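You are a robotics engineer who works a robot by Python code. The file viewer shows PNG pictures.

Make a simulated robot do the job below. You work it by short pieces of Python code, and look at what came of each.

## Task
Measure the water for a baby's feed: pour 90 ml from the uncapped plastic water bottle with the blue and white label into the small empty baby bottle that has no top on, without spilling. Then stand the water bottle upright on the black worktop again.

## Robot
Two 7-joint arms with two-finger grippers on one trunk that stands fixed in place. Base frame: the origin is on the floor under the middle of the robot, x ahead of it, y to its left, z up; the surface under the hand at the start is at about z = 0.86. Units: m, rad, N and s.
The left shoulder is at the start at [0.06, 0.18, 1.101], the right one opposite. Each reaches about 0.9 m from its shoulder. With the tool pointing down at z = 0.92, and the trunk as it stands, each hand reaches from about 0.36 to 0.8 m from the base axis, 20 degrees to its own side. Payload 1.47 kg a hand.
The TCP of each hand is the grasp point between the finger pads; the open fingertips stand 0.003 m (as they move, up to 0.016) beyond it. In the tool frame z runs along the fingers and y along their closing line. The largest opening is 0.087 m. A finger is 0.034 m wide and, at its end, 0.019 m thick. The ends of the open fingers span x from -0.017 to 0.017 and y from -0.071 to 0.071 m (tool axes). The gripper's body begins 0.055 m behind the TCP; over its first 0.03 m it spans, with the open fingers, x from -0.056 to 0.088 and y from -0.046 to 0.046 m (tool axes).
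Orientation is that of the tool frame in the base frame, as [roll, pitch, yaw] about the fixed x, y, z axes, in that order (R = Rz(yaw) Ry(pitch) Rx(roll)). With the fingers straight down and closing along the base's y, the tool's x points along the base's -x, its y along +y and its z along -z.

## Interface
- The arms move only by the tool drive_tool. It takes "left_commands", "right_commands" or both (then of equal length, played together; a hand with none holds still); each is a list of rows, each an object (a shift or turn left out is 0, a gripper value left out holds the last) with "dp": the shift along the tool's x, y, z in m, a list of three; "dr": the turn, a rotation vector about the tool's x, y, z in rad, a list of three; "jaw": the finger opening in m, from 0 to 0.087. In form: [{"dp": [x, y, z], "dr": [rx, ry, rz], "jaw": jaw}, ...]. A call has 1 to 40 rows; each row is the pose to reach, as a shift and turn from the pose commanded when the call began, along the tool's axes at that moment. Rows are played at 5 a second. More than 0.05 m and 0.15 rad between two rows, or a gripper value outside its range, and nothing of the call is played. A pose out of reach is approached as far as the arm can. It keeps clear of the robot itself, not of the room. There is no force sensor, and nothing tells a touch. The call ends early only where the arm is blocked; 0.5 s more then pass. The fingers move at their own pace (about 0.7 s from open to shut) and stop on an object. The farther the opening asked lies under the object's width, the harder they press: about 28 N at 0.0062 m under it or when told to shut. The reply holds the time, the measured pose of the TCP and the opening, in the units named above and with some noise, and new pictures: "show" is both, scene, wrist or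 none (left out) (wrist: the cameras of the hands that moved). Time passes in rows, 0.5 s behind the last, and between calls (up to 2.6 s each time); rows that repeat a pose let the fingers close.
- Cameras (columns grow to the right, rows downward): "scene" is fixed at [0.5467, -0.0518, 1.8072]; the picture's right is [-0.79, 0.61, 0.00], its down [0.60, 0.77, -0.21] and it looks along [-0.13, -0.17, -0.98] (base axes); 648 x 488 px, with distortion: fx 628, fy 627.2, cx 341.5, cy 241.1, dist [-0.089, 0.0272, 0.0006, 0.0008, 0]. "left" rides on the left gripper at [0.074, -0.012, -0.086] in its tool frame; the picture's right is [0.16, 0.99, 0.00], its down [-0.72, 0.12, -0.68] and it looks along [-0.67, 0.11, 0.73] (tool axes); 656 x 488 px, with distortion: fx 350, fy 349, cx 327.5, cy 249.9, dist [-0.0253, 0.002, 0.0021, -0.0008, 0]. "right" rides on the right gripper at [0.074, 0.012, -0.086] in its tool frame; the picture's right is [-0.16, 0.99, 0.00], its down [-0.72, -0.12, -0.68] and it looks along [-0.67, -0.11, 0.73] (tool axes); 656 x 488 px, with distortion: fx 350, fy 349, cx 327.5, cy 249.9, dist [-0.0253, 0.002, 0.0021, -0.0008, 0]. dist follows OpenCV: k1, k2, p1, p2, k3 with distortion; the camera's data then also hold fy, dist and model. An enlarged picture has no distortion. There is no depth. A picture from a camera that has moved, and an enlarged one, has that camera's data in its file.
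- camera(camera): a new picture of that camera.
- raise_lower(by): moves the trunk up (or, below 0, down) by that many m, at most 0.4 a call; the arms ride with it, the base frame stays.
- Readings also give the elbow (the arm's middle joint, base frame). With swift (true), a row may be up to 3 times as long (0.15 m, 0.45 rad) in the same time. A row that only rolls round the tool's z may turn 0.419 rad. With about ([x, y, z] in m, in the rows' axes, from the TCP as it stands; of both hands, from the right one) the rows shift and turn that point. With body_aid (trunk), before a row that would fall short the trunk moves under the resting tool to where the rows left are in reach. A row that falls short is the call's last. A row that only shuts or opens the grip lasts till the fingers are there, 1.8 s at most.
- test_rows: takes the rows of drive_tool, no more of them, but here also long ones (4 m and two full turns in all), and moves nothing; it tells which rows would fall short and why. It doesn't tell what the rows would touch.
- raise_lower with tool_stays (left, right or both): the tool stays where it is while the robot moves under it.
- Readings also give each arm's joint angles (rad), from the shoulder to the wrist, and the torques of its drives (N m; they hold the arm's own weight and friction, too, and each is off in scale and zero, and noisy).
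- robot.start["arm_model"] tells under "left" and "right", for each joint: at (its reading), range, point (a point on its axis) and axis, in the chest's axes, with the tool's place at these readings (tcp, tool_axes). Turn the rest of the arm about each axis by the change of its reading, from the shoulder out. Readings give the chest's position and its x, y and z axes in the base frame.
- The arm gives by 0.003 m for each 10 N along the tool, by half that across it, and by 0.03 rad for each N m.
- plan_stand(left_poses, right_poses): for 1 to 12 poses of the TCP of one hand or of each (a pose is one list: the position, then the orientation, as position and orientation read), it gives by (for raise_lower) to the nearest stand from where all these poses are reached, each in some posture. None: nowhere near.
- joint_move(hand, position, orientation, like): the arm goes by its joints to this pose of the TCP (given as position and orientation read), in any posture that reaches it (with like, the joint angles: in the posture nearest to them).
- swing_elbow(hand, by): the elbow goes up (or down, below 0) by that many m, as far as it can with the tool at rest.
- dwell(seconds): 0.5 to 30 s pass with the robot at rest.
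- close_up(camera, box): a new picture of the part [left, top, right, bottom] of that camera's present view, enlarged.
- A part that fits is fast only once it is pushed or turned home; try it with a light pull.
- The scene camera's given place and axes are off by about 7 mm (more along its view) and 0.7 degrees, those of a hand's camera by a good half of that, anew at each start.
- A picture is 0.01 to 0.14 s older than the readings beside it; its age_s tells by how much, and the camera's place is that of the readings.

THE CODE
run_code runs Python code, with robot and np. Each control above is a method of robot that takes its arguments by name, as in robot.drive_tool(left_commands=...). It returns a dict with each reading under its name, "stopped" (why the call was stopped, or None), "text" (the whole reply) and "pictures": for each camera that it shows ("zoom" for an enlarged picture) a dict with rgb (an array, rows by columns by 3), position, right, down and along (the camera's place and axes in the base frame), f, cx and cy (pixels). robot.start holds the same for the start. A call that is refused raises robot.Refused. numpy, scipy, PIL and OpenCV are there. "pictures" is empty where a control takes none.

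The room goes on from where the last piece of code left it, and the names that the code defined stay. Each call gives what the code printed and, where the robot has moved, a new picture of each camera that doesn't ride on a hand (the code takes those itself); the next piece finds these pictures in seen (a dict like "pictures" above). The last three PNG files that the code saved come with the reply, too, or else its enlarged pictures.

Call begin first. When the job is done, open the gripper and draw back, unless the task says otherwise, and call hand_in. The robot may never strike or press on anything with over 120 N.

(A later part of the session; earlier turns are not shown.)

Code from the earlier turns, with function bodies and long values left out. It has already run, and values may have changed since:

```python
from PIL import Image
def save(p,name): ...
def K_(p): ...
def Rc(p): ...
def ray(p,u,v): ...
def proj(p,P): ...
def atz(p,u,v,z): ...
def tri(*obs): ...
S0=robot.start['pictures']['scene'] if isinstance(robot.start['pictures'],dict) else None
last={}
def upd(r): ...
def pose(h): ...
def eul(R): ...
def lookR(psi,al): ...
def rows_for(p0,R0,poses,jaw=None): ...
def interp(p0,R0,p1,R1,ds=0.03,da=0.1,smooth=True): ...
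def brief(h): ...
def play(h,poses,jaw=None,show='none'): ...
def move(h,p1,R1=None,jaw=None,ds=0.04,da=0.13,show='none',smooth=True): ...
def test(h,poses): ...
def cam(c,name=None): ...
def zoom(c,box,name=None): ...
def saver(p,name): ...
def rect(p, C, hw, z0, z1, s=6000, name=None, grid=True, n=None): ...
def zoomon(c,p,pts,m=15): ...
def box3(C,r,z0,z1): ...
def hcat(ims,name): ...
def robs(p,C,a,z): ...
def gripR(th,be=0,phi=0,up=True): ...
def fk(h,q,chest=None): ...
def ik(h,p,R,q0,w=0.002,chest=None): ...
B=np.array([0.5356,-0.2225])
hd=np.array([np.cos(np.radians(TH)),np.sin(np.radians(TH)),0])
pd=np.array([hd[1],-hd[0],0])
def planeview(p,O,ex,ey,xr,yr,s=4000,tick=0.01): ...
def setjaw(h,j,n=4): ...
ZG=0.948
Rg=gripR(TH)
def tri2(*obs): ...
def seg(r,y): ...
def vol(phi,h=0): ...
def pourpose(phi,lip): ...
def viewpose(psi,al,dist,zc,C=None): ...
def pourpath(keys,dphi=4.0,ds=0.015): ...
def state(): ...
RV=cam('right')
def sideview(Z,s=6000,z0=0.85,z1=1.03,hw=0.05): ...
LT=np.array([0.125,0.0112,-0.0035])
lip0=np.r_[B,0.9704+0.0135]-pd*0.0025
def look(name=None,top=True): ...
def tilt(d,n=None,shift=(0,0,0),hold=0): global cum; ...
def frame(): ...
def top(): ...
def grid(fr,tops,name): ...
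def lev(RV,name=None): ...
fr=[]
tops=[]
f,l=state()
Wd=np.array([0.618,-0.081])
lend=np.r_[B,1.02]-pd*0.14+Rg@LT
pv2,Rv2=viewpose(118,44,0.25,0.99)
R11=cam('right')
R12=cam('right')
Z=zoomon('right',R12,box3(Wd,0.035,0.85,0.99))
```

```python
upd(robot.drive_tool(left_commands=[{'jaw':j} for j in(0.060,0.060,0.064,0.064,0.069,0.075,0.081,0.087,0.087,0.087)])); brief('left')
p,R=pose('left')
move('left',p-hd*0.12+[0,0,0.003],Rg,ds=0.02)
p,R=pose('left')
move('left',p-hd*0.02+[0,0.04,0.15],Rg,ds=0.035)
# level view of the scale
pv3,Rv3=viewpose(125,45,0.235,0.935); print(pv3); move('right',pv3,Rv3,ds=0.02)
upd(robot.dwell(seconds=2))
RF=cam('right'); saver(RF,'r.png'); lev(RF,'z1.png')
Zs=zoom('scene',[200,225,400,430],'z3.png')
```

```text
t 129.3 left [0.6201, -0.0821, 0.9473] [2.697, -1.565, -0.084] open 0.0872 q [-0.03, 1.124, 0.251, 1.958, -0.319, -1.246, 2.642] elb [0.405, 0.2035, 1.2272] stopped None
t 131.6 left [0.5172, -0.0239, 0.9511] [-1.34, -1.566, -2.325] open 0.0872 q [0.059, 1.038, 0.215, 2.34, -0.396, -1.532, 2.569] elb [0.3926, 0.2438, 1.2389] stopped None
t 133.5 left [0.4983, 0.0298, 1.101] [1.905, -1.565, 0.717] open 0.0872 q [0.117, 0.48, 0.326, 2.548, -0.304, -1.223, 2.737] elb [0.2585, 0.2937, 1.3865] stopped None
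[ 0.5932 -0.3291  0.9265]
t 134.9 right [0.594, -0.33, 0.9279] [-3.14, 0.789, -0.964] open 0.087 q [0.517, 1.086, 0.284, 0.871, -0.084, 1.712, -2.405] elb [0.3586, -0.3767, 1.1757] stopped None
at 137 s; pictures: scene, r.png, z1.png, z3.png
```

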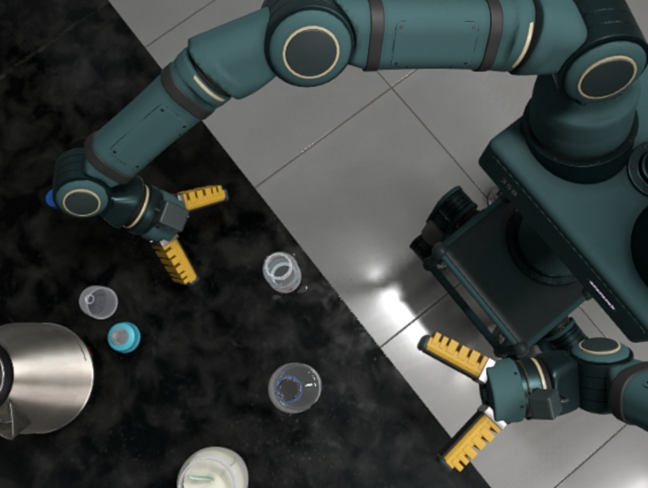

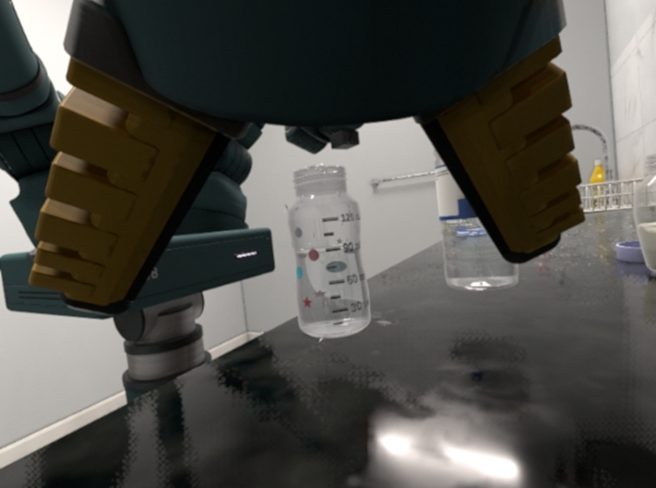

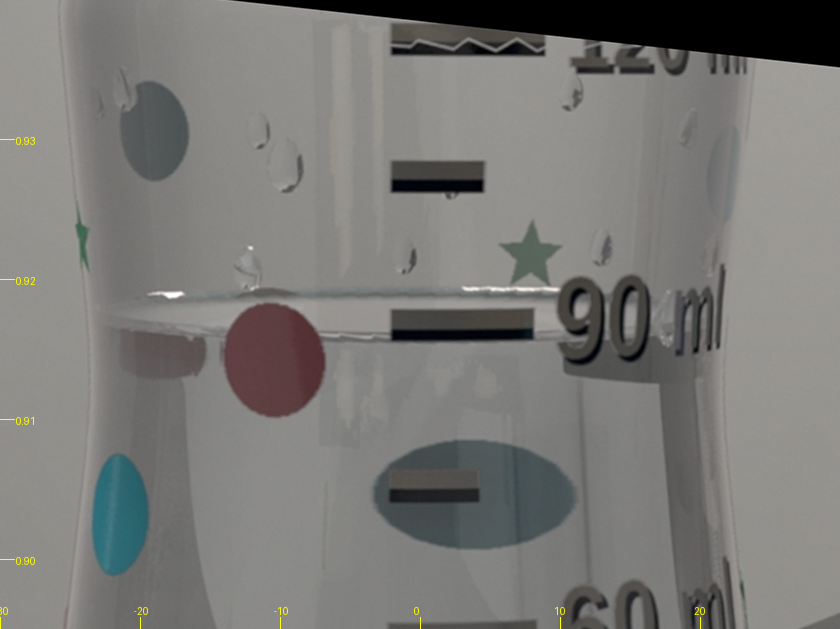

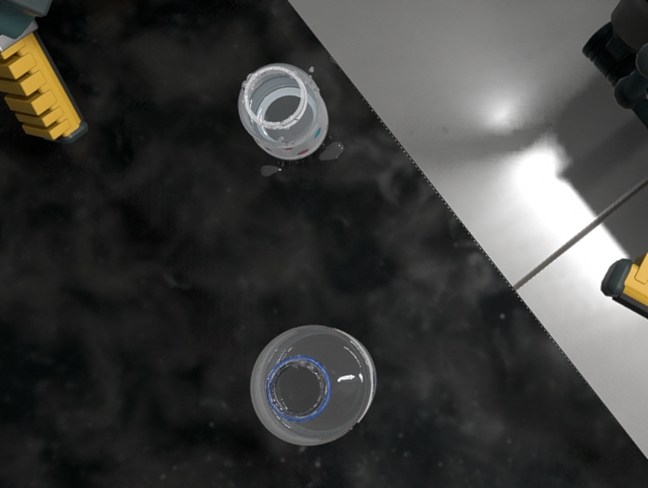

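```python
p,R=pose('right')
move('right',p+[-0.01,-0.03,0.10],R)
move('right',[0.54,-0.39,1.15],lookR(90,55))
upd(robot.dwell(seconds=1.5))
RE=cam('right'); saver(RE,'r.png'); cam('left','l.png')
S=cam('scene'); hcat([Image.fromarray(S0['rgb']),Image.fromarray(S['rgb'])],'z1.png')
```

```text
t 138.1 right [0.5832, -0.3597, 1.027] [-3.139, 0.788, -0.962] open 0.087 q [0.518, 0.948, 0.305, 0.831, -0.063, 1.885, -2.375] elb [0.3405, -0.3839, 1.2222] stopped None
t 140.2 right [0.5391, -0.3905, 1.1485] [-3.137, 0.609, -1.569] open 0.087 q [0.595, 0.463, 0.225, 1.248, 0.143, 1.538, -1.97] elb [0.2264, -0.3791, 1.3591] stopped None
at 142 s; pictures: scene, r.png, l.png, z1.png
```

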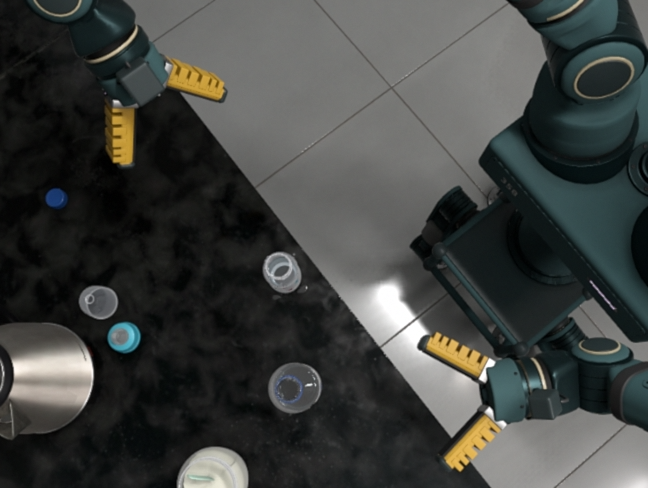

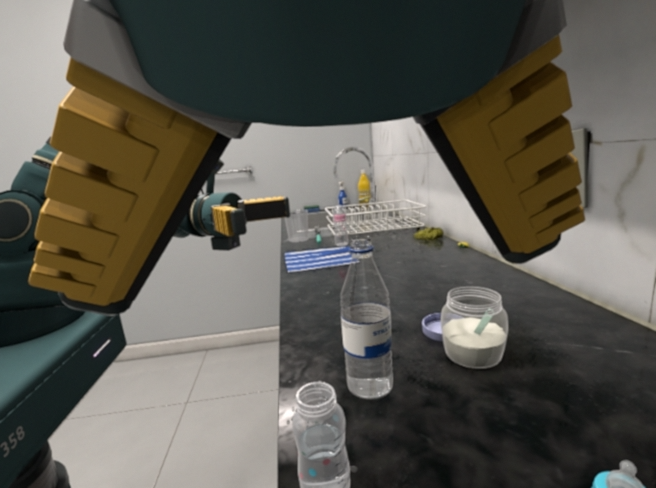

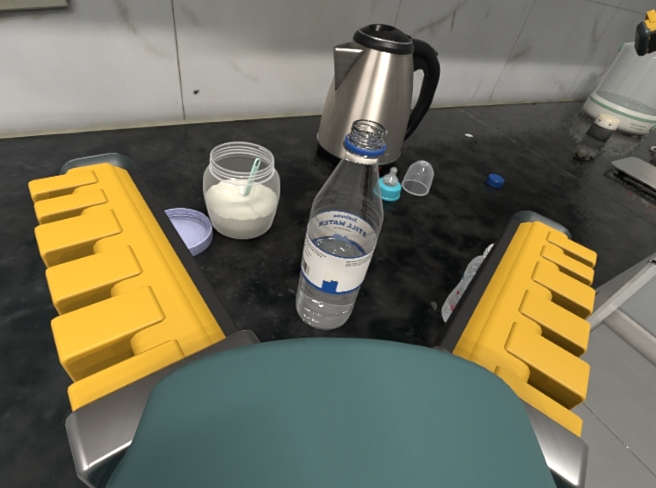

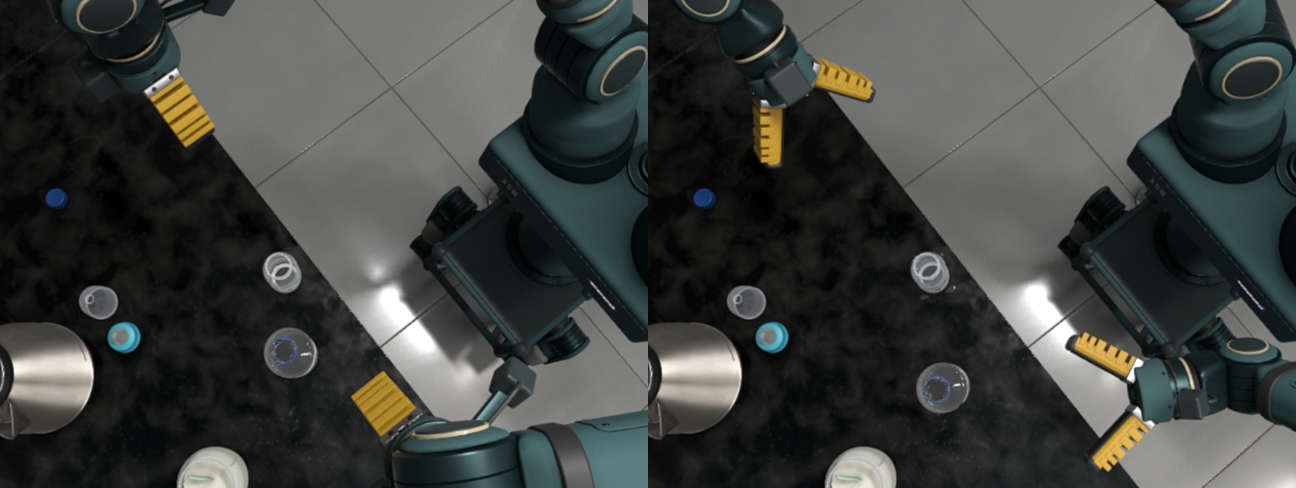

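Request:
hand_in()

```text
Handed in.
```

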